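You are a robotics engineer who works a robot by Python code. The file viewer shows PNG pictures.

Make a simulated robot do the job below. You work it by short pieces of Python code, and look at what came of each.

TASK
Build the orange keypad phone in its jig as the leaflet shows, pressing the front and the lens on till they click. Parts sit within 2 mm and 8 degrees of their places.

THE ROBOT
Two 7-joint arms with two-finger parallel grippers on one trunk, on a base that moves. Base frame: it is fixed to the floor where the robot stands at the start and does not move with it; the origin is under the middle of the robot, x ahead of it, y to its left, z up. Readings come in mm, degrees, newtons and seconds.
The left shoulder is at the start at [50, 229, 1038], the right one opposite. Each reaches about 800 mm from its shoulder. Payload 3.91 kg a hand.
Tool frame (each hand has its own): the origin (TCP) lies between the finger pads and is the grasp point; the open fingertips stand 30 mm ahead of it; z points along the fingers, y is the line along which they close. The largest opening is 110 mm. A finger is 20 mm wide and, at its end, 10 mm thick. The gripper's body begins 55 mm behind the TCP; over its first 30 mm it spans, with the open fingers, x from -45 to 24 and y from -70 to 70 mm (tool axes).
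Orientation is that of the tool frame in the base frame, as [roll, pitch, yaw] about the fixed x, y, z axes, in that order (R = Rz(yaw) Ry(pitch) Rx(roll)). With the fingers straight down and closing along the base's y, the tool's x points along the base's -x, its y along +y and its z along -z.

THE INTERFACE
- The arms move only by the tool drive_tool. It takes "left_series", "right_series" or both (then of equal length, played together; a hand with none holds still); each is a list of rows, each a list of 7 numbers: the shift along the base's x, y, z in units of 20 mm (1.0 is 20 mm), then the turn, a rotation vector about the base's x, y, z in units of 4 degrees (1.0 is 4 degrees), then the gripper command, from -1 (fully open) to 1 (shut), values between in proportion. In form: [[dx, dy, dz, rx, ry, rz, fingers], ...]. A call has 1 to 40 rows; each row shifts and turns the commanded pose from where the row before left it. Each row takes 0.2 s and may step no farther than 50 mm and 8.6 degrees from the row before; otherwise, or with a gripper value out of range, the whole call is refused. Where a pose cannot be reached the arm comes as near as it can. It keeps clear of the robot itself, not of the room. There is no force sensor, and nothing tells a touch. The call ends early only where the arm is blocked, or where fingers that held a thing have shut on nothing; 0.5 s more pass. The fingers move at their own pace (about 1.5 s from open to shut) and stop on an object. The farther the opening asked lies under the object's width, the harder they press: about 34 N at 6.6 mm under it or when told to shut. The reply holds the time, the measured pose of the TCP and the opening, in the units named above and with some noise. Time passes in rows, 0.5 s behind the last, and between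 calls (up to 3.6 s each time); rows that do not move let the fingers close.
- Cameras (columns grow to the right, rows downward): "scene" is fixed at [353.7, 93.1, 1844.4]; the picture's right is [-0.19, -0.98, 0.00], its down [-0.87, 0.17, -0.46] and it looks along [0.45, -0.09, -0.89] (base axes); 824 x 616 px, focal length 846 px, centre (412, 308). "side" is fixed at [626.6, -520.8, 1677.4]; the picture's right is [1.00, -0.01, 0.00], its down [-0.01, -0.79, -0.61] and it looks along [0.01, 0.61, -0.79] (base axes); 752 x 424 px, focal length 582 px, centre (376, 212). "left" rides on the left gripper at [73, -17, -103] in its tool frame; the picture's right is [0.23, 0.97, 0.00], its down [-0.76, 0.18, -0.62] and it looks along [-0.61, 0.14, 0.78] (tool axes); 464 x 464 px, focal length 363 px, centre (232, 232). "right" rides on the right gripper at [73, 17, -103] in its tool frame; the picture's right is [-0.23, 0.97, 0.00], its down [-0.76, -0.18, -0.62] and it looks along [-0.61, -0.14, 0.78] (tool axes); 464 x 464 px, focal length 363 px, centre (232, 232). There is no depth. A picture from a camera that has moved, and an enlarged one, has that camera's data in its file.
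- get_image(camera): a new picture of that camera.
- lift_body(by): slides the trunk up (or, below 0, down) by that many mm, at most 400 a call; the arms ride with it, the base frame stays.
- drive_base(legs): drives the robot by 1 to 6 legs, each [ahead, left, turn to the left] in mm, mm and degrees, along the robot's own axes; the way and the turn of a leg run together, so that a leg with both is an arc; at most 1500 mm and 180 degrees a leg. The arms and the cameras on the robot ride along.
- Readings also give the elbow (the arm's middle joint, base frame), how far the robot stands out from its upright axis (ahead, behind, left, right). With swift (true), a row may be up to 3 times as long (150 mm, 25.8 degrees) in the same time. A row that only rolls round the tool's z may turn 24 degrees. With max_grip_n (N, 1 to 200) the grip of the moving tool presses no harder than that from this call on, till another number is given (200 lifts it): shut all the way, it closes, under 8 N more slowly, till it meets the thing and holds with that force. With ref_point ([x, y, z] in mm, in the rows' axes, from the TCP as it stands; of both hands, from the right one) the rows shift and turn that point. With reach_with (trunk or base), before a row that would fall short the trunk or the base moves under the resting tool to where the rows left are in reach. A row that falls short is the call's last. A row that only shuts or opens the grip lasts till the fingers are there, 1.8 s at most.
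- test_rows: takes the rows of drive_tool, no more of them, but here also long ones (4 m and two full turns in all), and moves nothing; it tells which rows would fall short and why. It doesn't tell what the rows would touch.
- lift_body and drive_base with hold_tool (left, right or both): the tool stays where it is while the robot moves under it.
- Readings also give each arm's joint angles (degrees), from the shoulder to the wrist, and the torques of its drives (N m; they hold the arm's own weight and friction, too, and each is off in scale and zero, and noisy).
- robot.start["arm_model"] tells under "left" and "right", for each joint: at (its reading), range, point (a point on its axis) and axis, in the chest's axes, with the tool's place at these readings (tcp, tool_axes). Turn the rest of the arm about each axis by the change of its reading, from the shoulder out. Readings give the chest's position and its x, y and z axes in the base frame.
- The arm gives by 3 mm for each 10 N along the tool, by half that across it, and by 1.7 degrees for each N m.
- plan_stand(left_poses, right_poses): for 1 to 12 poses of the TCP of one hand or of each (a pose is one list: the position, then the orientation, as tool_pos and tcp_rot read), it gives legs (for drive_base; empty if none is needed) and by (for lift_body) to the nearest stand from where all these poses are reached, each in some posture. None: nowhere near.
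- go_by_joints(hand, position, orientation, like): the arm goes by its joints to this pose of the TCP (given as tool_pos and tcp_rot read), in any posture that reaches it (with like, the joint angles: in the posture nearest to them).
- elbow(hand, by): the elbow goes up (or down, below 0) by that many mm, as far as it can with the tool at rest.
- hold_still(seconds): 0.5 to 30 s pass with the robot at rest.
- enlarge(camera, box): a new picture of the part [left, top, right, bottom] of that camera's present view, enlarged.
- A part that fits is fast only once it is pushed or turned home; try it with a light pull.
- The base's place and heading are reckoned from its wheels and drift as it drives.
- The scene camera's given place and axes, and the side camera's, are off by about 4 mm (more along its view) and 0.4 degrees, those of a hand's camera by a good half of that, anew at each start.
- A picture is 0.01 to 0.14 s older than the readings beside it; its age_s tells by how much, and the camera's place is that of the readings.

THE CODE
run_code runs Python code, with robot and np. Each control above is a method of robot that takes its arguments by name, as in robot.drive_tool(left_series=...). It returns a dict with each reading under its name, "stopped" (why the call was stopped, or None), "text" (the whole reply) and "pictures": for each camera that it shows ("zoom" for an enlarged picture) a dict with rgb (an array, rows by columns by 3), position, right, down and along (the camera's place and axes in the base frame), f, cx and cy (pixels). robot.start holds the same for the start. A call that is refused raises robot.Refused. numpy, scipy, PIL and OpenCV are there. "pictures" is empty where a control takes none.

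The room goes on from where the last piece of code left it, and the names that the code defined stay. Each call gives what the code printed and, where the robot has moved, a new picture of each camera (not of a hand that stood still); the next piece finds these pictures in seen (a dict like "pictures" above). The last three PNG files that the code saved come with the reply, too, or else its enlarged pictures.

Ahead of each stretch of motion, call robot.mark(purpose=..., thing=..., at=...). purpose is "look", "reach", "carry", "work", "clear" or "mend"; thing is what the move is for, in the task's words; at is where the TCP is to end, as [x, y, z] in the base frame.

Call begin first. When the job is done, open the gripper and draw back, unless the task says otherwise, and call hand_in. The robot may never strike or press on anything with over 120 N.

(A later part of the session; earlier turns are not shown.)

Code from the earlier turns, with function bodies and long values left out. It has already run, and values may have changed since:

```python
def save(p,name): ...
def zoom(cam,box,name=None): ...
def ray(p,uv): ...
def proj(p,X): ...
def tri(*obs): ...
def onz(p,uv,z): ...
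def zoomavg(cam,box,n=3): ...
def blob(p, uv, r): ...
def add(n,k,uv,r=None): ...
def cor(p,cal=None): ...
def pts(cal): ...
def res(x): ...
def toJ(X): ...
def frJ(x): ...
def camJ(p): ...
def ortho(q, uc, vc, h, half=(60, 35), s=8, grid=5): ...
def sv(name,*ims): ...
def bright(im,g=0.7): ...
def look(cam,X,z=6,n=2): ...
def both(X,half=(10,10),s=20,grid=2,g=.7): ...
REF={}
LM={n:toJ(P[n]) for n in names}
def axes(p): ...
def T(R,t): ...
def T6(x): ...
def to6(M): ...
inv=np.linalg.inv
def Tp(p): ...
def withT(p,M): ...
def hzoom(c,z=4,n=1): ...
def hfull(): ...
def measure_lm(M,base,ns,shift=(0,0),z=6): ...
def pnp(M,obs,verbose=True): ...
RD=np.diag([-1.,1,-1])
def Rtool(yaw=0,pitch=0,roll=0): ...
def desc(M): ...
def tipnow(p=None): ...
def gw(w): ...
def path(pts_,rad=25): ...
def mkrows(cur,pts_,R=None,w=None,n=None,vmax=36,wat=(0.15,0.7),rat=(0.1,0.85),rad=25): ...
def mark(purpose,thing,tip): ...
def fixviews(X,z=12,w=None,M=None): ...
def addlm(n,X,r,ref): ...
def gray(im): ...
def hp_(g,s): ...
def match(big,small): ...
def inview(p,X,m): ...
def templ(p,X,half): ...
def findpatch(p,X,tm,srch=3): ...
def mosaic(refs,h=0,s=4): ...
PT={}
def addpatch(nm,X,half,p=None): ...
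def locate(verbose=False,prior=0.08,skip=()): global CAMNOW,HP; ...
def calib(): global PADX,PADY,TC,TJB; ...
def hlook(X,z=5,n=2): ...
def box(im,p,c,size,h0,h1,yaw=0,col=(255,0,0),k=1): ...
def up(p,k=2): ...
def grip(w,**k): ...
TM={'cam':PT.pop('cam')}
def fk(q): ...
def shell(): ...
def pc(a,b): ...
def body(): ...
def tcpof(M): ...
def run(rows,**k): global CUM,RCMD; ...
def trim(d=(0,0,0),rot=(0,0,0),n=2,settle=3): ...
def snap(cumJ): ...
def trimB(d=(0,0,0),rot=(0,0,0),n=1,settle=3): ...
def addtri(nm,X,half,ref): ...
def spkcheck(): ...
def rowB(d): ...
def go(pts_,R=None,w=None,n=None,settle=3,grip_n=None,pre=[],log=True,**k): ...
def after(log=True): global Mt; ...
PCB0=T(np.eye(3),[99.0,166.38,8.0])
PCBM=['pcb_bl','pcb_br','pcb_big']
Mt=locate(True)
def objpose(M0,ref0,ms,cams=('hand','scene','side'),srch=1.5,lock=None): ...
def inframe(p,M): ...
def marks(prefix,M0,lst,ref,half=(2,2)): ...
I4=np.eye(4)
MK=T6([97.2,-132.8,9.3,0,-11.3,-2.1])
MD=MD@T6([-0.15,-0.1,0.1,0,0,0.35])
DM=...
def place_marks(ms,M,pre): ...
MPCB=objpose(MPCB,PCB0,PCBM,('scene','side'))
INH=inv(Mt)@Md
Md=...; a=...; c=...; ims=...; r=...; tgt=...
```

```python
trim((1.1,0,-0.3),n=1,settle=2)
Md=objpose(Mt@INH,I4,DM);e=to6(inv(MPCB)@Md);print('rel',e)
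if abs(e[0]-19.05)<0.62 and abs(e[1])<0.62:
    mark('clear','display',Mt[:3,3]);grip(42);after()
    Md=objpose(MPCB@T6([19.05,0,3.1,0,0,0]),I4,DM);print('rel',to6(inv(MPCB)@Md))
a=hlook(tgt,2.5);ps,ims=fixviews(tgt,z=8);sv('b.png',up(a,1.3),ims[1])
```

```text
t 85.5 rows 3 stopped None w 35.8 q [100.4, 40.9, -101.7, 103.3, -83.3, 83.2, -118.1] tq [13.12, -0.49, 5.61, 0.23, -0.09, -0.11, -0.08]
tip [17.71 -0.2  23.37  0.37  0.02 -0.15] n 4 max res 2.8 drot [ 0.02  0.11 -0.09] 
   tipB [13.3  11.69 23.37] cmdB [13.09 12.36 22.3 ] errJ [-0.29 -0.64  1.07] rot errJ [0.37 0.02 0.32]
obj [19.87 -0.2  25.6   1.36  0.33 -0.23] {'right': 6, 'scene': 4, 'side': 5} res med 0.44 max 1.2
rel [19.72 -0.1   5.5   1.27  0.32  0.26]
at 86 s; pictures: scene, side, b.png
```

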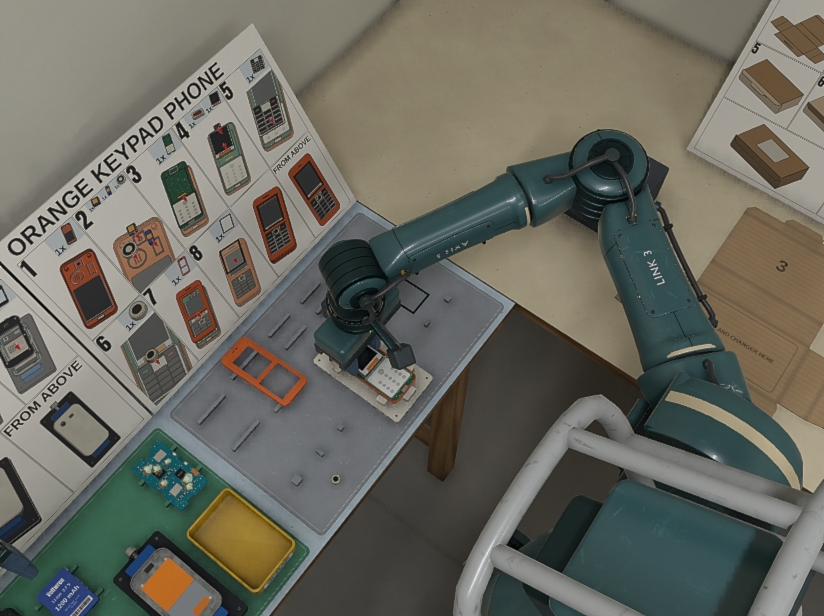

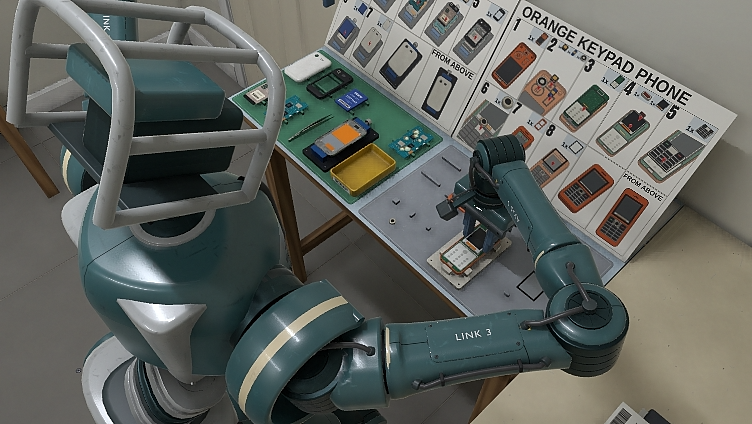

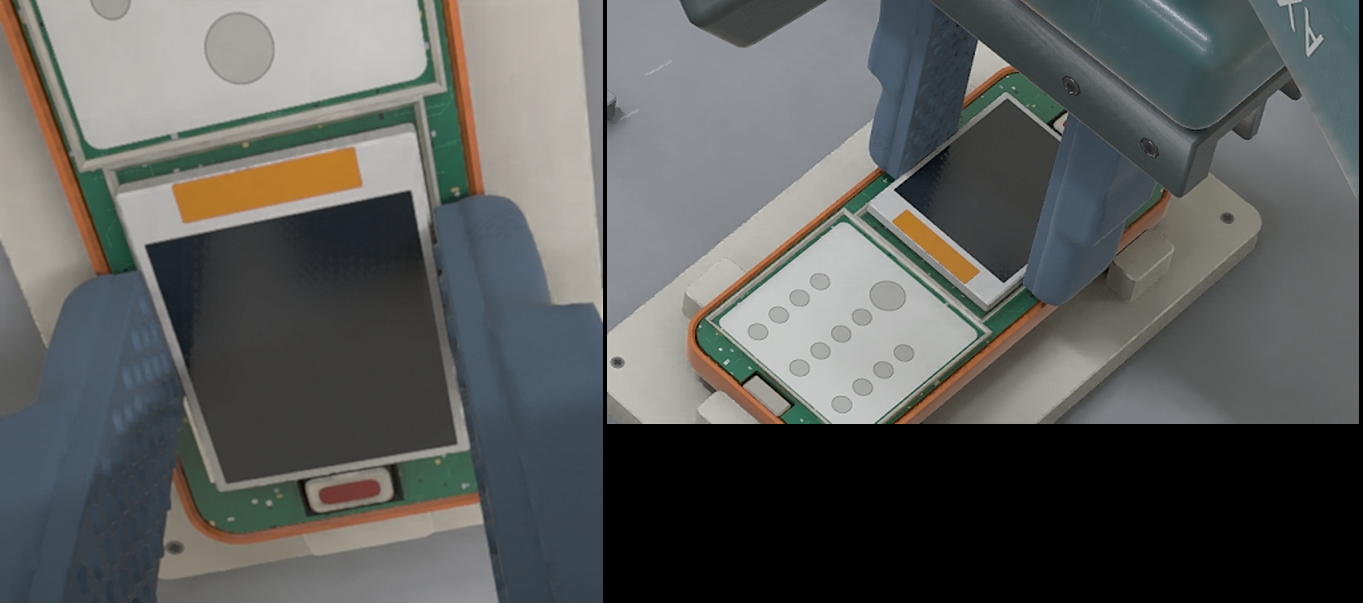

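```python
trim((-0.1,0,-0.55),n=1,settle=2)
Md=objpose(Mt@INH,I4,DM);e=to6(inv(MPCB)@Md);print('rel',e)
if abs(e[0]-19.05)<0.8 and abs(e[1])<0.8:
    mark('clear','display',Mt[:3,3]);grip(42);after()
    Md=objpose(MPCB@T6([19.05,0,3.1,0,0,0]),I4,DM);print('rel',to6(inv(MPCB)@Md))
a=hlook(tgt,2.5);ps,ims=fixviews(tgt,z=8);sv('b.png',up(a,1.3),ims[1])
```

```text
t 86.2 rows 3 stopped None w 35.8 q [100.2, 40.9, -101.8, 103.4, -83.4, 83.1, -118.1] tq [12.86, -0.37, 5.21, -0.02, -0.05, -0.11, -0.06]
tip [17.45 -0.12 22.43  0.37  0.   -0.13] n 4 max res 2.4 drot [0.05 0.08 0.01] 
   tipB [13.05 11.58 22.43] cmdB [13.01 12.29 21.75] errJ [-0.44 -0.55  0.68] rot errJ [ 0.37 -0.    0.34]
obj [19.6  -0.1  24.69  1.22  0.15 -0.24] {'right': 6, 'scene': 4, 'side': 5} res med 0.58 max 1.5
rel [19.45  0.    4.59  1.12  0.14  0.26]
t 87.2 rows 1 stopped None w 41.5 q [100.3, 40.8, -101.8, 103.5, -83.6, 83.1, -117.7] tq [13.03, -0.41, 5.3, 0.04, -0.04, -0.08, -0.06]
tip [17.48 -0.1  22.32  0.16 -0.12 -0.4 ] n 4 max res 0.4 drot [ 0.07  0.18 -0.07] 
   tipB [13.06 11.62 22.31] cmdB [13.01 12.29 21.75] errJ [-0.41 -0.53  0.57] rot errJ [ 0.16 -0.12  0.07]
obj [19.07 -0.26 23.19  0.09 -0.29 -0.24] {'right': 6, 'scene': 4, 'side': 5} res med 0.44 max 1.8
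rel [18.92 -0.17  3.09  0.   -0.31  0.25]
at 87 s; pictures: scene, right, side, b.png
```

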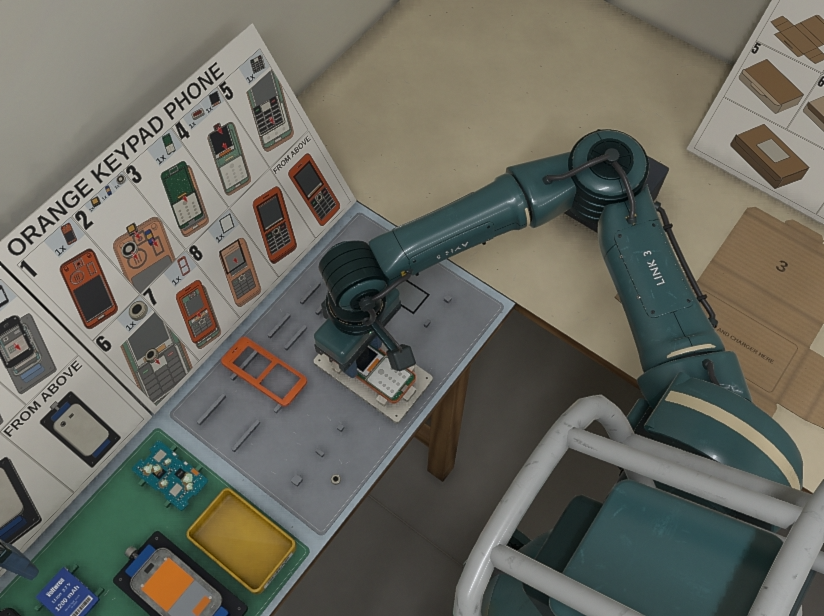

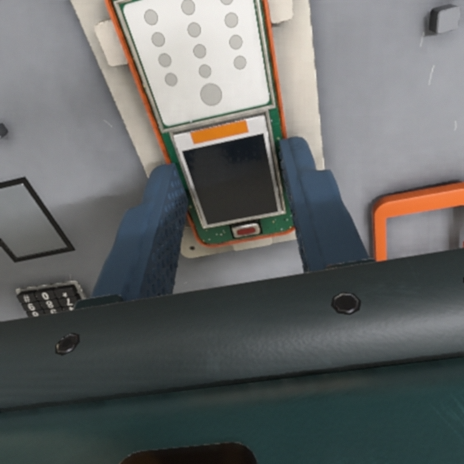

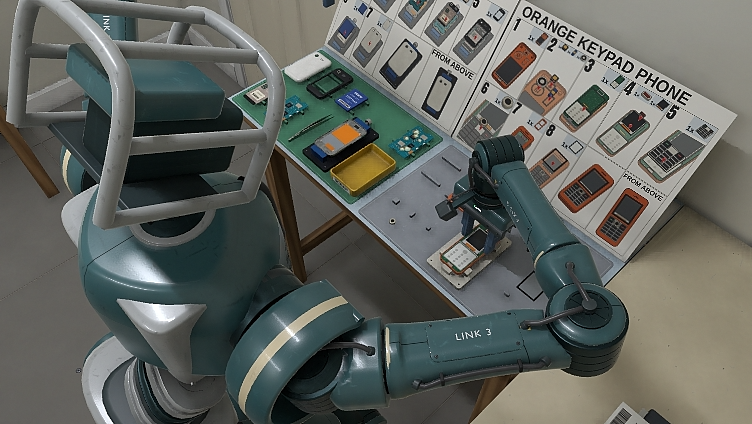

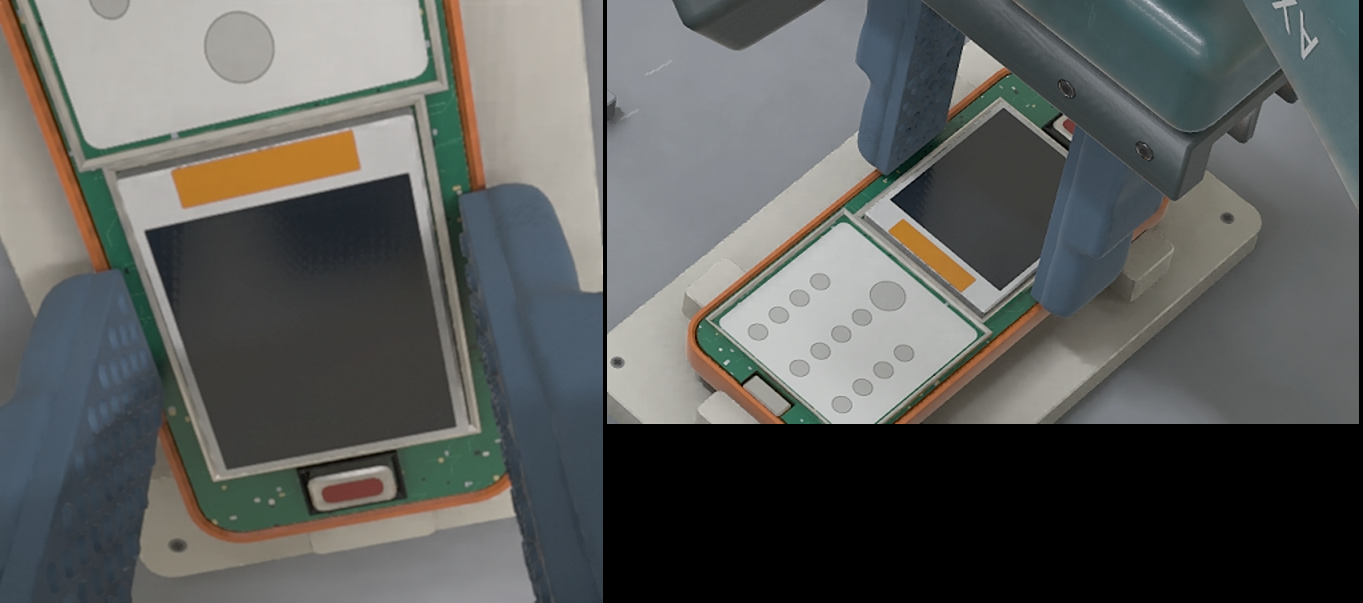

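```python
KL=[(13.85,12.8,0),(13.85,-12.9,0),(4.5,12.4,0),(4.5,-12.5,0),(-2,0,0),(-8.5,12.5,0),(-8.5,-12.5,0),(-14,12.5,0),(-15,0,0),(-15,-12.6,0)]
KM=marks('k',MK,KL,REF['key'],(2.6,3.6))
A=np.array([LM[n] for n in KM]);co=np.linalg.lstsq(np.c_[A[:,:2],np.ones(len(A))],A[:,2],rcond=None)[0];print(co)
MK=MK@T6([0.9,-0.05,co[2],np.degrees(co[1]),-np.degrees(co[0]),0]);print(to6(MK))
KM=marks('k',MK,[(a-0.9,b,c) for a,b,c in KL],REF['key'],(2.6,3.6))
for i,n in enumerate(KM):addpatch('K%d'%i,(MK@np.r_[LM[n],1])[:3],(2.5,3.5),REF['key'][0])
BIAS=np.array([0.3,-0.4,0.4])
tgt=(MK@[-1,0,-2.3,1])[:3];via=(MK@[-1,0,33,1])[:3]
mark('reach','keypad',tgt)
c=Mt[:3,3]
r=go([c+(0,0,22),via,tgt],MK[:3,:3]@RD,w=47,n=14,rad=20,wat=(.15,.6),rat=(.12,.8))
print('in keypad frame',desc(inv(MK)@Mt))
a=hlook(tgt,2.5);ps,ims=fixviews(tgt,z=8,w=r['right_width'],M=Mt);sv('b.png',up(a,1.3),ims[0])
```

```text
k0 [13.8  12.86  0.13] 0.02 0.98
k1 [ 13.83 -12.88   0.03] 0.01 0.99
k2 [ 4.43 12.49  0.18] 0.03 0.99
k3 [  4.46 -12.46   0.07] 0.02 0.99
k4 [-2.06  0.08  0.15] 0.03 0.99
k5 [-8.57 12.6   0.21] 0.03 0.99
k6 [ -8.55 -12.44   0.12] 0.03 0.99
k7 [-14.07  12.6    0.21] 0.04 0.98
k8 [-15.07   0.09   0.18] 0.04 0.98
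k9 [-15.06 -12.53   0.12] 0.04 0.97
[-0.    0.    0.13]
[  98.05 -132.88    9.61    0.22  -11.12   -2.08]
k0 [12.93 12.81 -0.01] 0.02 0.97
k1 [ 12.94 -12.9   -0.01] 0.01 0.99
k2 [ 3.56 12.42  0.01] 0.04 0.99
k3 [  3.58 -12.49  -0.  ] 0.02 0.99
k4 [-2.93  0.02  0.01] 0.03 0.99
k5 [-9.42 12.51 -0.  ] 0.02 0.99
k6 [ -9.43 -12.48   0.01] 0.03 0.98
k7 [-14.93  12.51  -0.02] 0.04 0.99
k8 [-15.94   0.02  -0.  ] 0.04 0.98
k9 [-15.93 -12.58   0.01] 0.04 0.97
t 90.7 rows 17 stopped None w 46.3 q [98.7, 54.0, -104.5, 93.7, -92.6, 73.7, -137.5] tq [13.66, -0.72, 5.42, 0.13, -0.15, -0.22, -0.05]
tip [  97.06 -133.3     6.9     0.36  -10.98   -1.83] n 14 max res 2.9 drot [ 0.06  0.01 -0.11] 
   tipB [161.3  -34.21   6.91] cmdB [160.85 -33.47   6.76] errJ [-0.16 -0.85  0.15] rot errJ [-0.07  0.14  0.28]
   miss [-0.46 -0.45 -0.25]
in keypad frame [-1.48 -0.47 -2.46 -0.01  0.13  0.29]
at 91 s; pictures: scene, right, side, b.png
```

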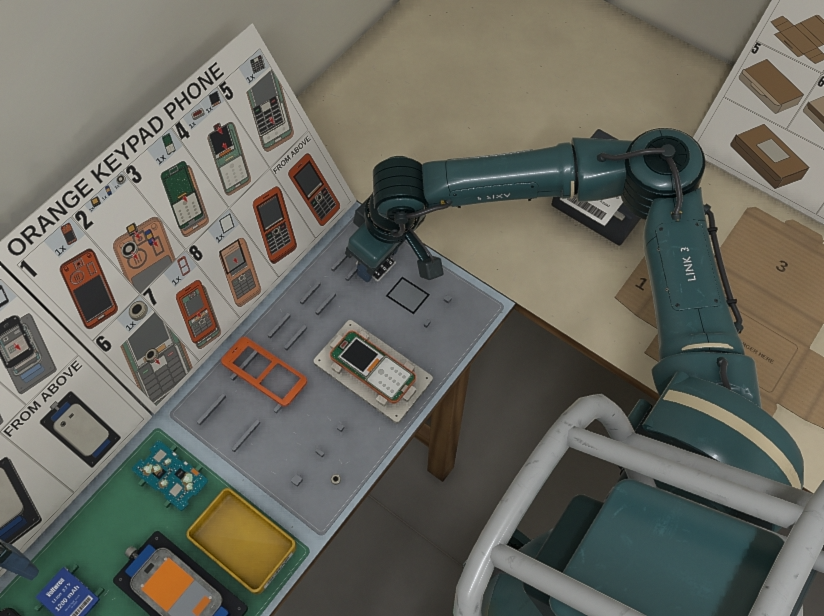

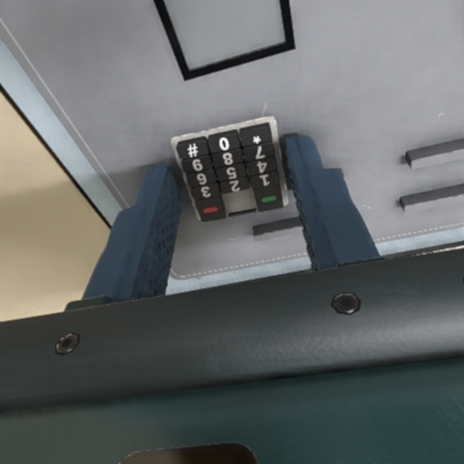

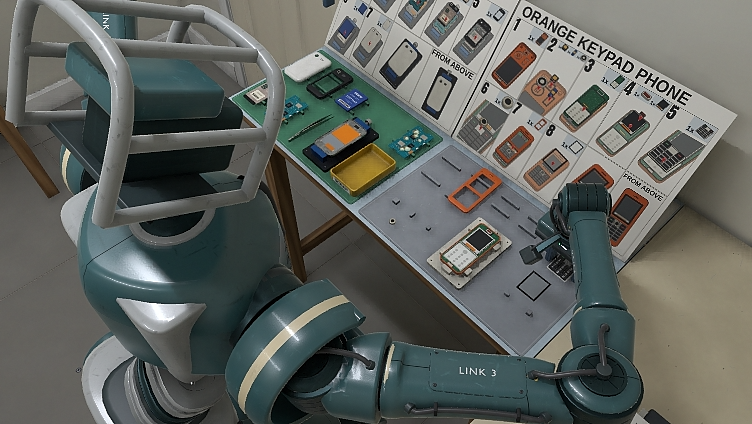

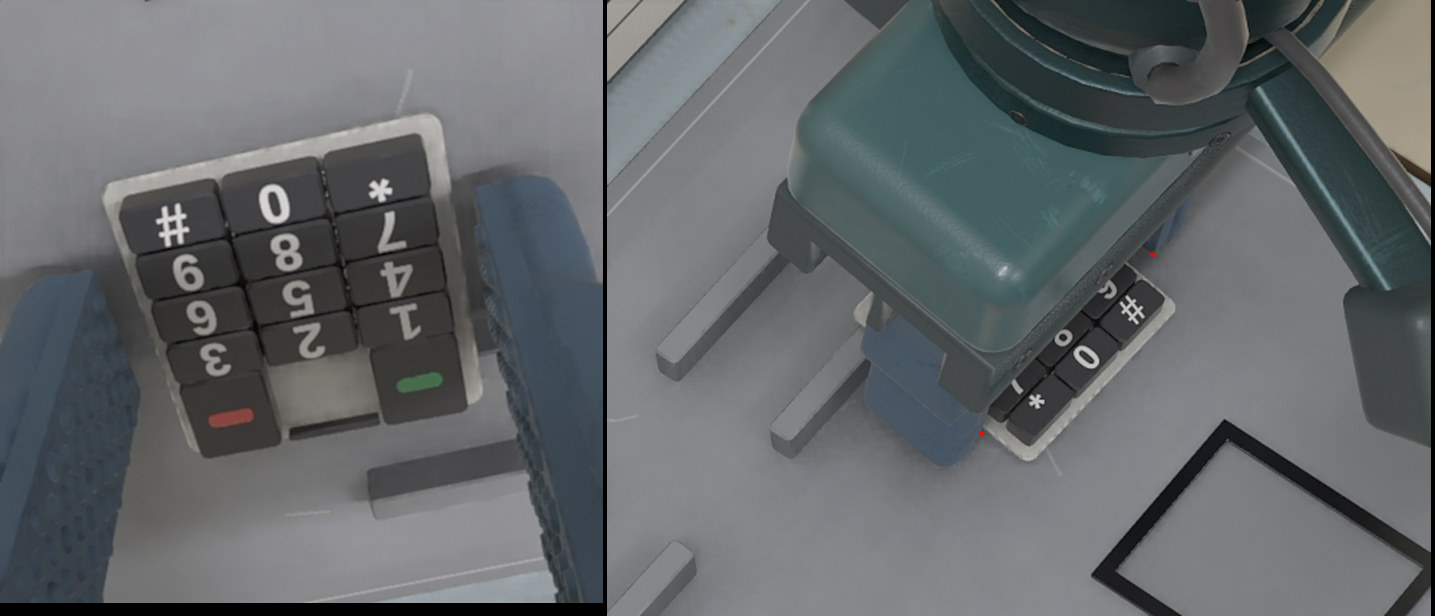

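```python
for i in range(len(KM)):PT.pop('K%d'%i)
for k in ['l_tl','l_tr']:PT.pop(k)
PCBM2=['pcb_bl','pcb_br','pcb_big','dot0','dot7','p5','p6']
MPCB=objpose(MPCB,PCB0,PCBM2,('scene','side'))
r=grip(0,max_grip_n=6);after()
Mk=objpose(MK,I4,KM);INH=inv(Mt)@Mk;print(to6(T(RD,[0,0,0])@INH))
if 36<r['right_width']<39:
    G=T6(to6(MPCB)*[1,1,1,0,0,1])@T6([-27.4,0,6.4,0,0,0])@inv(INH);tgt=G[:3,3];print(desc(G))
    BIAS=np.array([-0.1,-0.55,0.45])
    mark('carry','keypad',tgt)
    c=Mt[:3,3]
    r=go([c+(-4,0,40),tgt+(0,0,25),tgt],Rtool(yaw=desc(G)[5]),n=16,rad=20,rat=(.12,.8))
    Mk=objpose(Mt@INH,I4,KM);print('rel',to6(inv(MPCB)@Mk))
    a=hlook(tgt,2.5);ps,ims=fixviews(tgt,z=8);sv('b.png',up(a,1.3),ims[1])
```

```text
obj [ 0.14  0.05 20.08  0.1   0.02 -0.47] {'right': 0, 'scene': 7, 'side': 7} res med 0.30 max 0.8
t 92.2 rows 1 stopped None w 37.2 q [98.7, 54.0, -104.5, 93.7, -92.6, 73.8, -137.5] tq [13.09, -0.86, 5.74, -0.31, -0.14, -0.27, -0.08]
tip [  96.94 -133.28    7.22    0.4   -11.07   -1.86] n 3 max res 0.1 drot [-0.01  0.03 -0.05] 
   tipB [161.2  -34.28   7.22] cmdB [160.85 -33.47   6.76] errJ [-0.28 -0.83  0.46] rot errJ [-0.03  0.04  0.26]
obj [  98.15 -133.33    9.69    0.09  -11.6    -1.89] {'right': 10, 'scene': 3, 'side': 7} res med 0.43 max 1.5
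[ 1.66  0.    2.2  -0.13 -0.53 -0.05]
[-28.94   0.29  24.3    0.13   0.53  -0.41]
t 96.1 rows 19 stopped None w 37.2 q [101.6, 45.0, -102.0, 114.7, -84.4, 83.0, -110.6] tq [12.78, -0.13, 5.51, 0.07, -0.06, -0.06, -0.15]
tip [-29.09  -0.46  24.96   0.05  -0.31  -0.39] n 6 max res 0.6 drot [ 0.01  0.06 -0.15] 
   tipB [-21.32 -19.79  24.96] cmdB [-22.01 -18.66  23.85] errJ [-0.24 -1.3   1.11] rot errJ [ 0.04 -0.31  0.02]
   miss [-0.14 -0.75  0.66]
obj [-27.48  -0.49  27.23   0.11  -0.88  -0.38] {'right': 10, 'scene': 5, 'side': 8} res med 0.28 max 1.1
rel [-27.61  -0.75   7.15   0.01  -0.89   0.08]
at 96 s; pictures: scene, right, side, b.png
```

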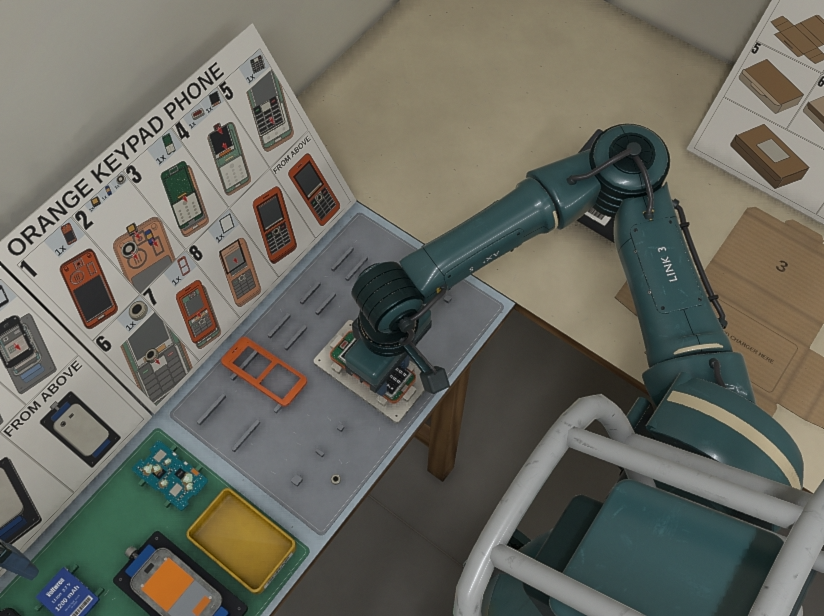

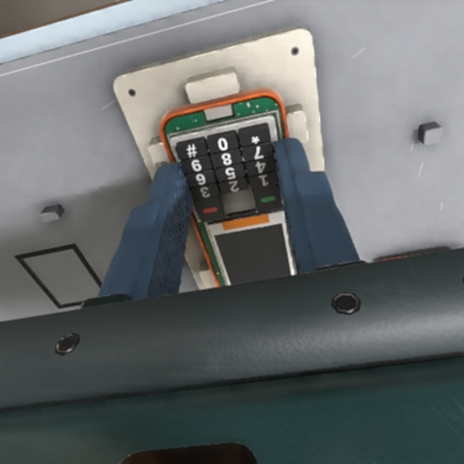

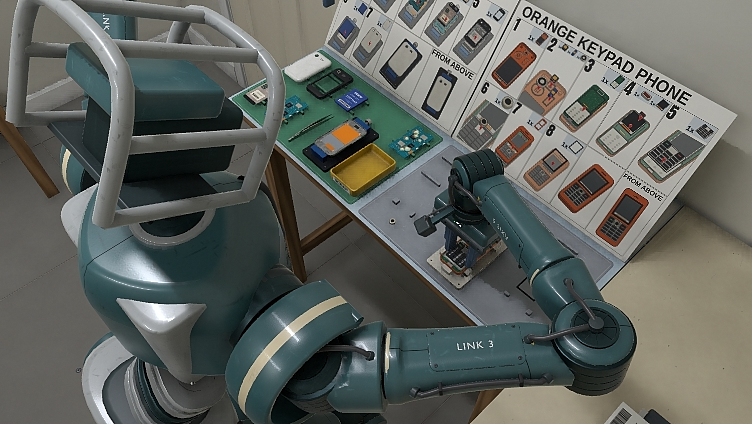

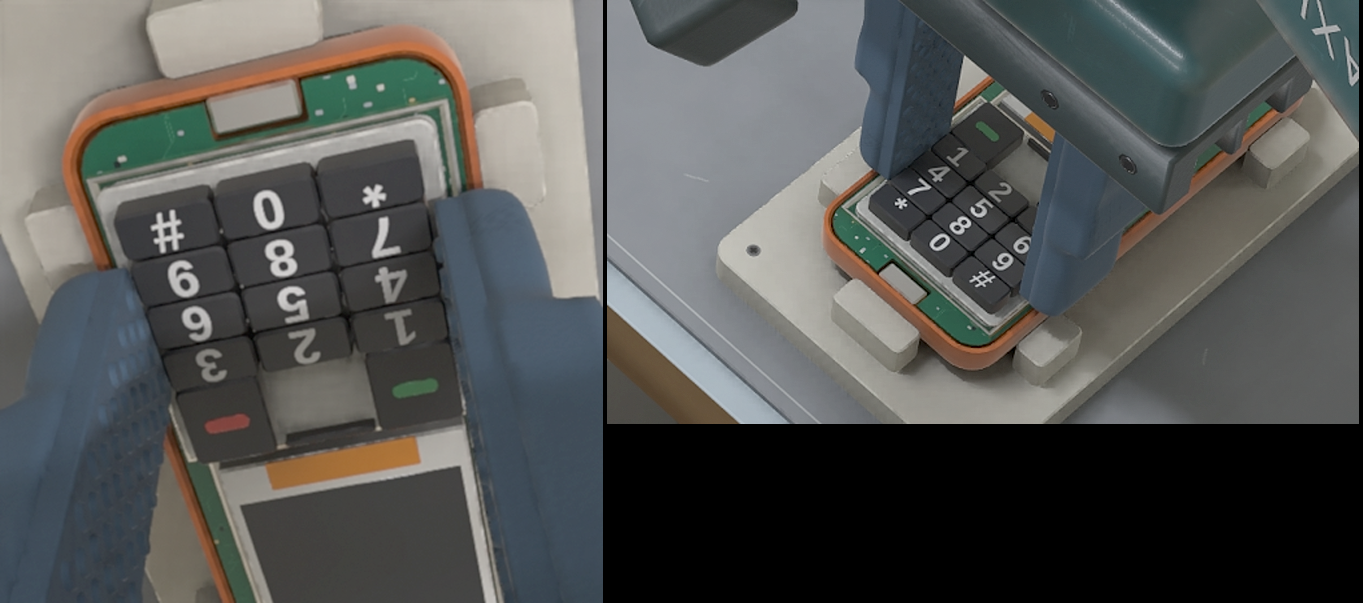

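```python
ims=[]
for v in (19,-19):
    a=hlook((MPCB@[-47,v,2,1])[:3],6)
    ims.append(np.vstack([bright(ortho(inframe(q,MPCB),-47,v,h,(5,5),36,1)) for q,h in((a,2.9),(a,1.2))]))
    ims.append(np.vstack([bright(ortho(inframe(q,MPCB),-47,v,h,(5,5),36,1)) for q,h in((ps[1],2.9),(ps[0],2.9))]))
sv('a.png',*ims)
```

```text
at 96 s; pictures: a.png
```

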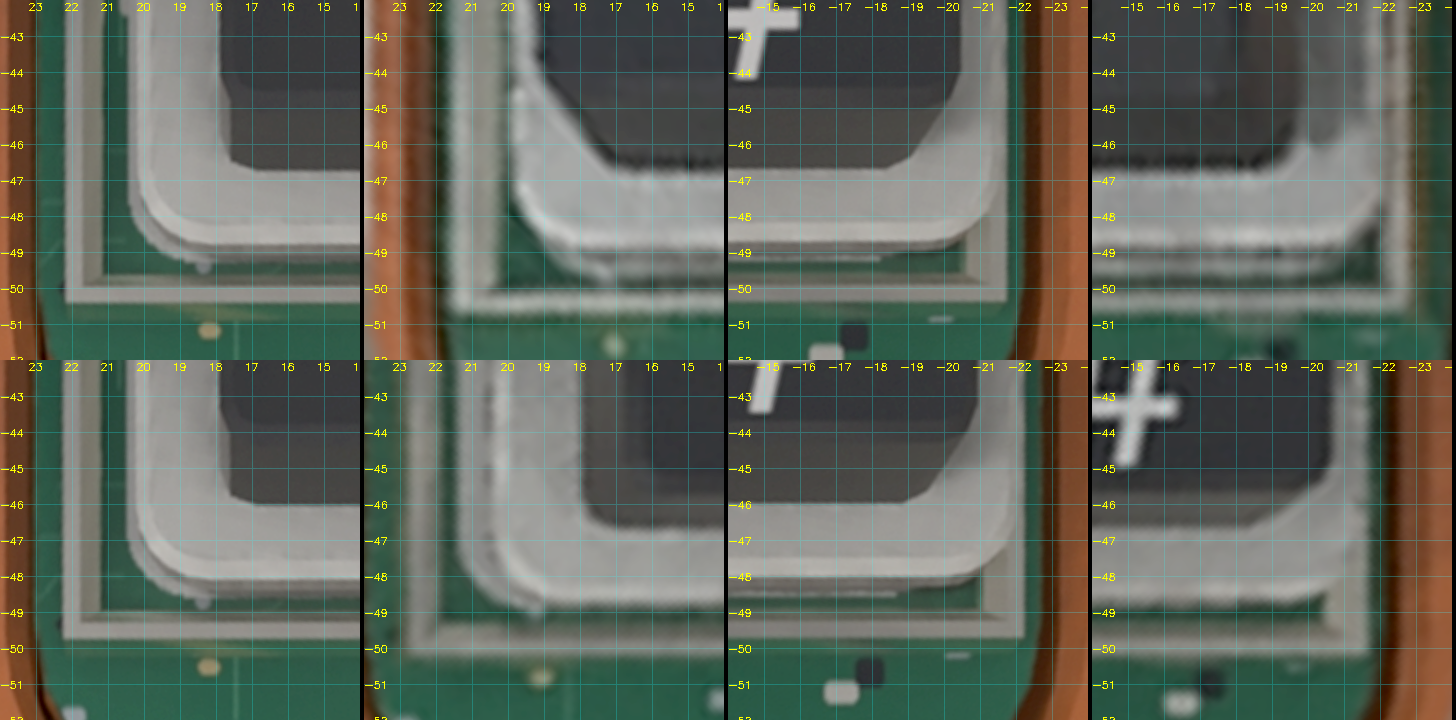

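```python
trimB((0,0.85,-1.2),(0.1,0.1,0),n=2,settle=2)
Mk=objpose(Mt@INH,I4,KM);e=to6(inv(MPCB)@Mk);print('rel',e)
if abs(e[0]+27.35)<0.75 and abs(e[1])<0.72:
    mark('clear','keypad',Mt[:3,3]);grip(43);after()
    Mk=objpose(MPCB@T6([-27.35,0,5,0,0,0]),I4,KM);print('rel',to6(inv(MPCB)@Mk))
a=hlook(tgt,2.5);ps,ims=fixviews(tgt,z=8);sv('b.png',up(a,1.3),ims[1])
```

```text
t 97.0 rows 4 stopped None w 37.3 q [101.4, 44.9, -102.1, 114.7, -84.6, 82.8, -110.5] tq [11.77, -0.06, 5.21, -0.11, -0.1, -0.09, -0.13]
tip [-28.84   0.13  23.51   0.05  -0.34  -0.41] n 6 max res 0.7 drot [-0.01  0.06  0.01] 
   tipB [-21.53 -19.18  23.51] cmdB [-22.06 -17.76  22.65] errJ [-0.56 -1.41  0.86] rot errJ [-0.09 -0.34 -0.  ]
obj [-27.24   0.11  25.77   0.11  -1.02  -0.37] {'right': 10, 'scene': 5, 'side': 8} res med 0.16 max 0.5
rel [-27.37  -0.15   5.68   0.01  -1.04   0.09]
t 97.7 rows 1 stopped None w 43.2 q [101.4, 44.9, -102.1, 114.7, -84.6, 82.9, -110.5] tq [12.13, -0.84, 5.09, -0.01, 0.0, -0.14, -0.07]
tip [-28.91   0.04  23.46   0.02  -0.3   -0.4 ] n 6 max res 0.5 drot [-0.01  0.06 -0.01] 
   tipB [-21.52 -19.3   23.47] cmdB [-22.06 -17.76  22.65] errJ [-0.63 -1.51  0.81] rot errJ [-0.12 -0.31  0.01]
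obj [-27.23   0.07  25.52  -0.12  -0.23  -0.41] {'right': 10, 'scene': 5, 'side': 8} res med 0.21 max 1.4
rel [-27.37  -0.2    5.43  -0.22  -0.25   0.06]
at 98 s; pictures: scene, right, side, b.png
```

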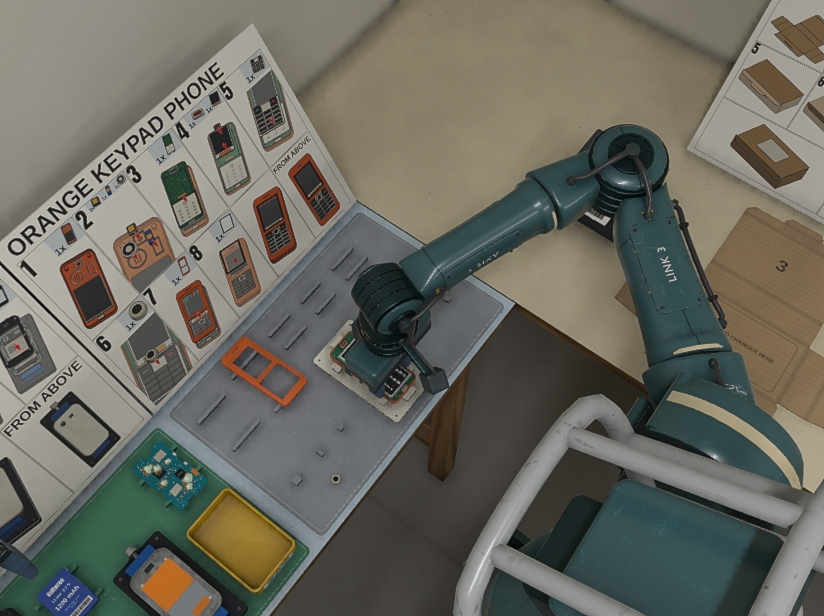

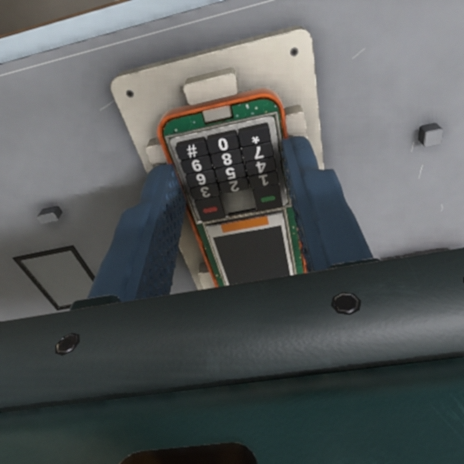

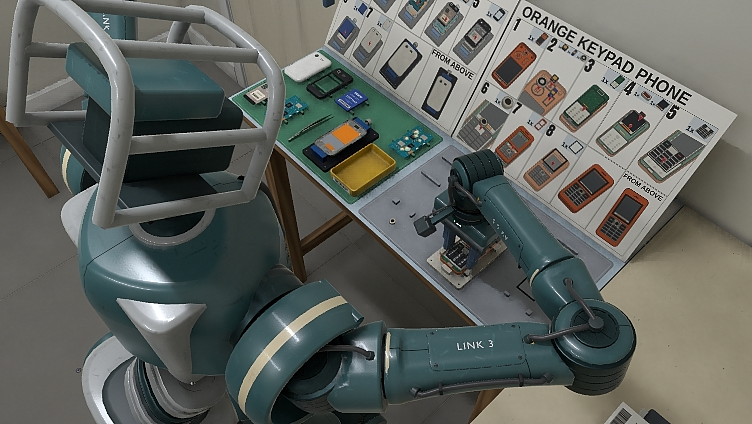

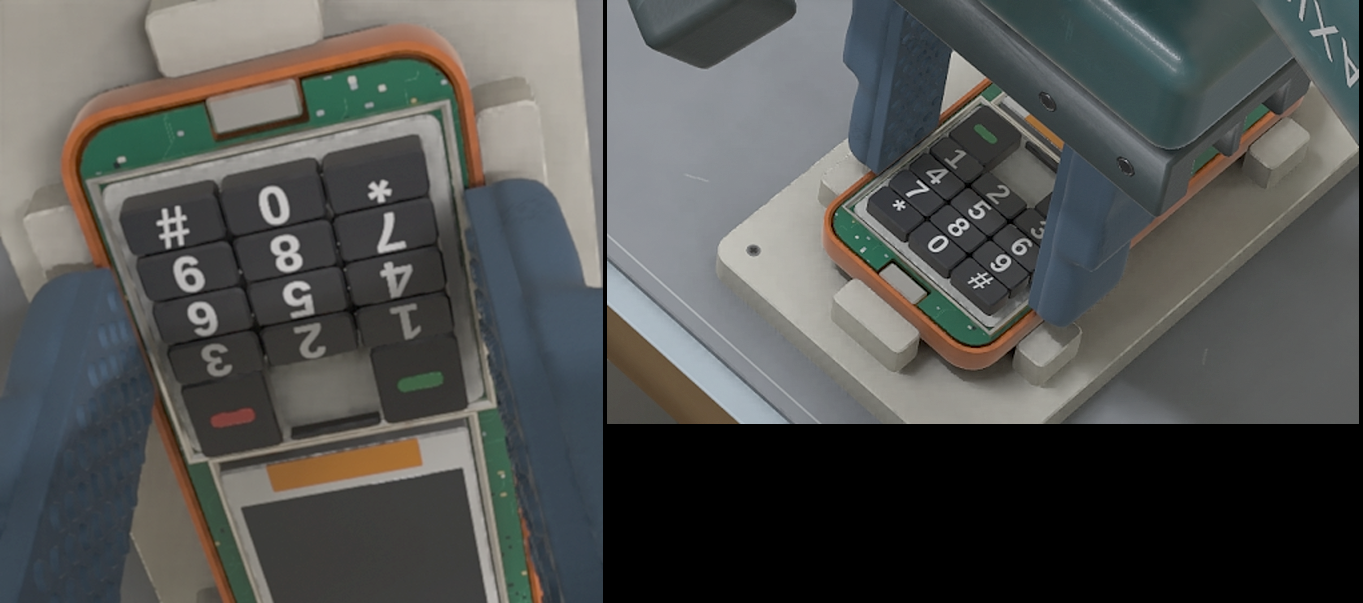

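```python
MKS=Mk.copy()
a=hlook((MKS@[12.8,0,-2,1])[:3],6)
sv('c.png',*[np.vstack([bright(ortho(q,12.8,0,h,(10,10),20,1),.55) for h in (0,-4.1)]) for q in (inframe(a,MKS),inframe(REF['key'][0],MK),inframe(REF['key'][1],MK))])
BIAS=np.array([-0.2,-0.5,0.5])
tgt=np.array([-54.23,144.34,2.9])
mark('reach','round key',tgt)
c=Mt[:3,3]
r=go([c+(0,0,24),tgt+(0,0,40),tgt],Rtool(),w=21,n=14,rad=20,wat=(.2,.65))
a=hlook(tgt,4);ps,ims=fixviews(tgt,w=r['right_width']+.4,M=Mt);sv('b.png',up(a,1.3),ims[1])
```

```text
t 101.2 rows 17 stopped None w 22.3 q [99.0, 19.3, -102.0, 107.5, -84.6, 78.9, -92.6] tq [13.33, 0.21, 5.62, -0.14, 0.03, -0.04, -0.06]
tip [-54.96 143.23   3.51  -0.01  -0.2   -0.18] n 3 max res 0.0 drot [-0.    0.   -0.01] 
   tipB [-136.64   69.75    3.51] cmdB [-137.02   71.57    2.39] errJ [-0.93 -1.61  1.11] rot errJ [-0.01 -0.2  -0.18]
   miss [-0.73 -1.11  0.61]
at 101 s; pictures: scene, right, side, c.png, b.png
```

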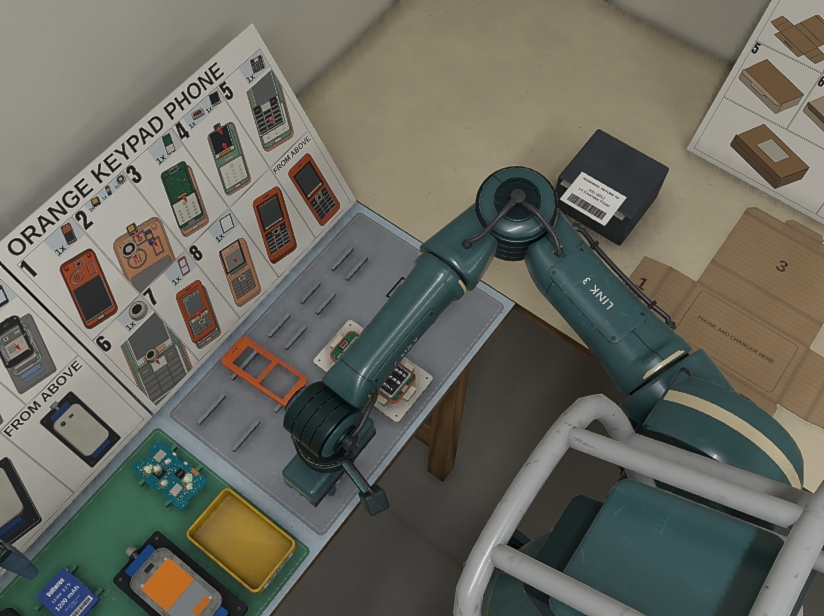

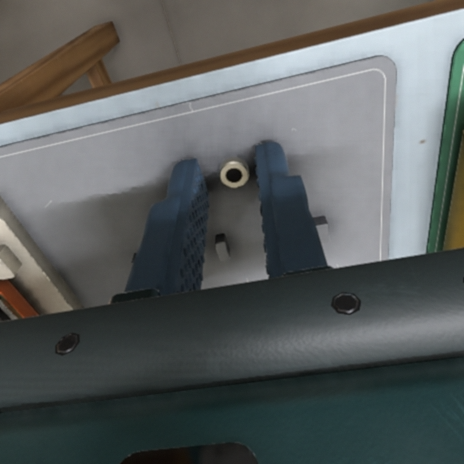

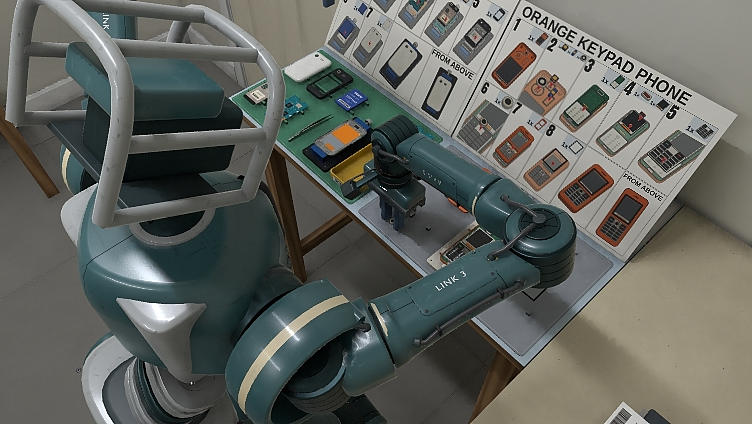

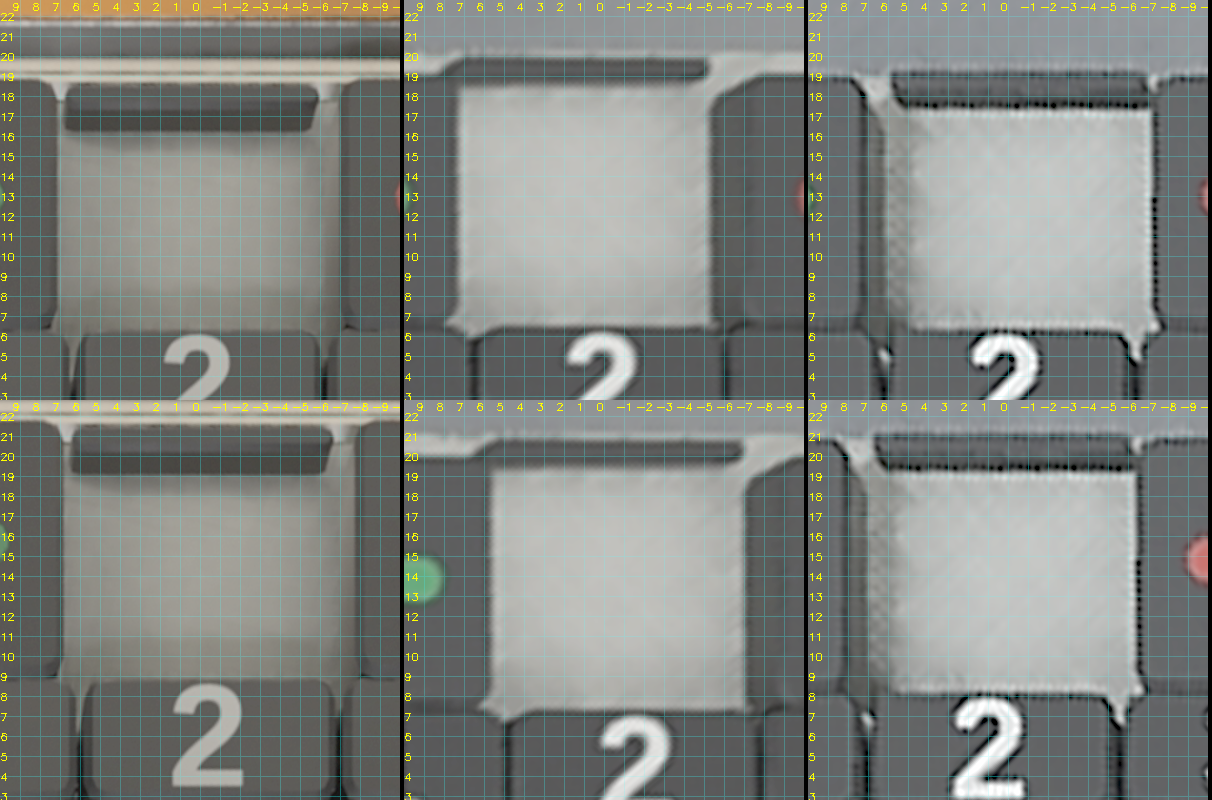

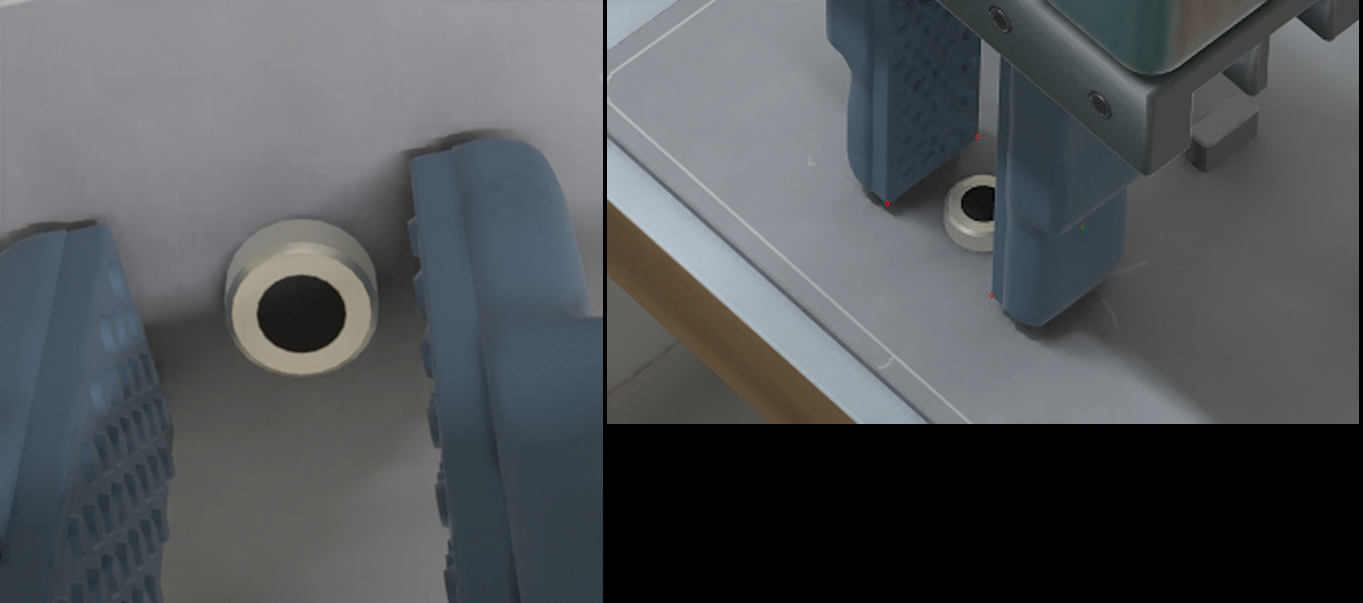

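```python
trim((0.2,1.0,-1.0),n=1,settle=2)
if 2.1<Mt[2,3]<3.1:
    TM['nav']=PT.pop('nav');Mpre=Mt.copy()
    r=grip(0,max_grip_n=5);after()
    hrel=4.61-Mpre[2,3]+0.22
    X0=np.array([Mt[0,3]+(-54.23-Mpre[0,3]),Mt[1,3],Mt[2,3]+hrel]);a=hlook(X0,5);uv,cc=findpatch(a,X0,TM['nav'],2);X=onz(a,uv,X0[2]);NO=inv(Mt)@np.r_[X,1];print(cc,NO)
    sv('a.png',up(a,1.2))
    if 11<r['right_width']<12.6 and cc>0.7:
        W=(MKS@[12.8,0,0,1])[:3];tgt=W-Rtool()@np.r_[NO[:2],0]+(0,0,3.2);print(tgt)
        BIAS=np.array([-0.4,-1.1,0.8])
        mark('carry','round key',tgt-(0,0,2))
        c=Mt[:3,3]
        r=go([c+(0,0,44),tgt+(0,0,22),tgt],Rtool(),n=15,rad=20)
        def navcheck():
            X0=(Mt@NO)[:3];a=hlook(X0,5);ps,ims=fixviews(X0)
            ob=[(k,)+findpatch(k,X0,TM['nav'],2) for k in [a]+ps];print([round(o[2],2) for o in ob])
            X=onz(a,ob[0][1],X0[2]);e=(inv(MKS)@np.r_[X,1])[:3]-(12.8,0,0);print('e',e,'model',(inv(MKS)@np.r_[X0,1])[:3]-(12.8,0,0))
            h=e[2];sv('b.png',up(a,1.2),*[bright(ortho(inframe(q,MKS),12.8,0,h,(10,10),20,1),.55) for q in [a]+ps]);return e
        e=navcheck()
```

```text
t 101.9 rows 3 stopped None w 22.3 q [98.9, 19.0, -102.0, 107.2, -84.7, 78.9, -92.5] tq [13.04, 0.23, 5.69, -0.04, -0.02, -0.13, -0.07]
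tip [-54.79 144.76   2.43  -0.06  -0.14  -0.18] n 3 max res 0.3 drot [0.01 0.02 0.01] 
   tipB [-137.53   71.      2.42] cmdB [-137.54   72.45    1.39] errJ [-0.96 -1.08  1.03] rot errJ [-0.06 -0.14 -0.18]
t 103.5 rows 1 stopped None w 11.8 q [98.8, 19.0, -102.1, 107.2, -84.8, 78.8, -92.5] tq [13.11, 0.49, 5.28, -0.29, 0.01, -0.07, -0.1]
tip [-54.97 144.77   1.96  -0.08  -0.13  -0.17] n 2 max res 0.0 drot [ 0. -0. -0.] 
   tipB [-137.68   70.89    1.96] cmdB [-137.54   72.45    1.39] errJ [-1.14 -1.07  0.56] rot errJ [-0.08 -0.13 -0.17]
0.9809666872024536 [-0.87 -0.02 -2.4   1.  ]
[-15.3   -0.    28.78]
t 107.2 rows 18 stopped None w 11.9 q [101.3, 43.7, -101.7, 111.4, -83.9, 83.5, -113.0] tq [12.43, -0.21, 5.2, 0.03, -0.03, -0.08, -0.09]
tip [-15.4   -0.26  27.85  -0.04  -0.1   -0.13] n 4 max res 0.3 drot [ 0.01  0.04 -0.07] 
   tipB [-11.27 -10.48  27.85] cmdB [-11.81  -9.14  27.98] errJ [-0.5  -1.36 -0.13] rot errJ [-0.04 -0.1  -0.13]
   miss [-0.1  -0.26 -0.93]
[0.99, 0, 0.54]
e [-0.07 -0.26  4.68] model [-0.08 -0.27  4.68]
at 107 s; pictures: scene, right, side, a.png, b.png
```

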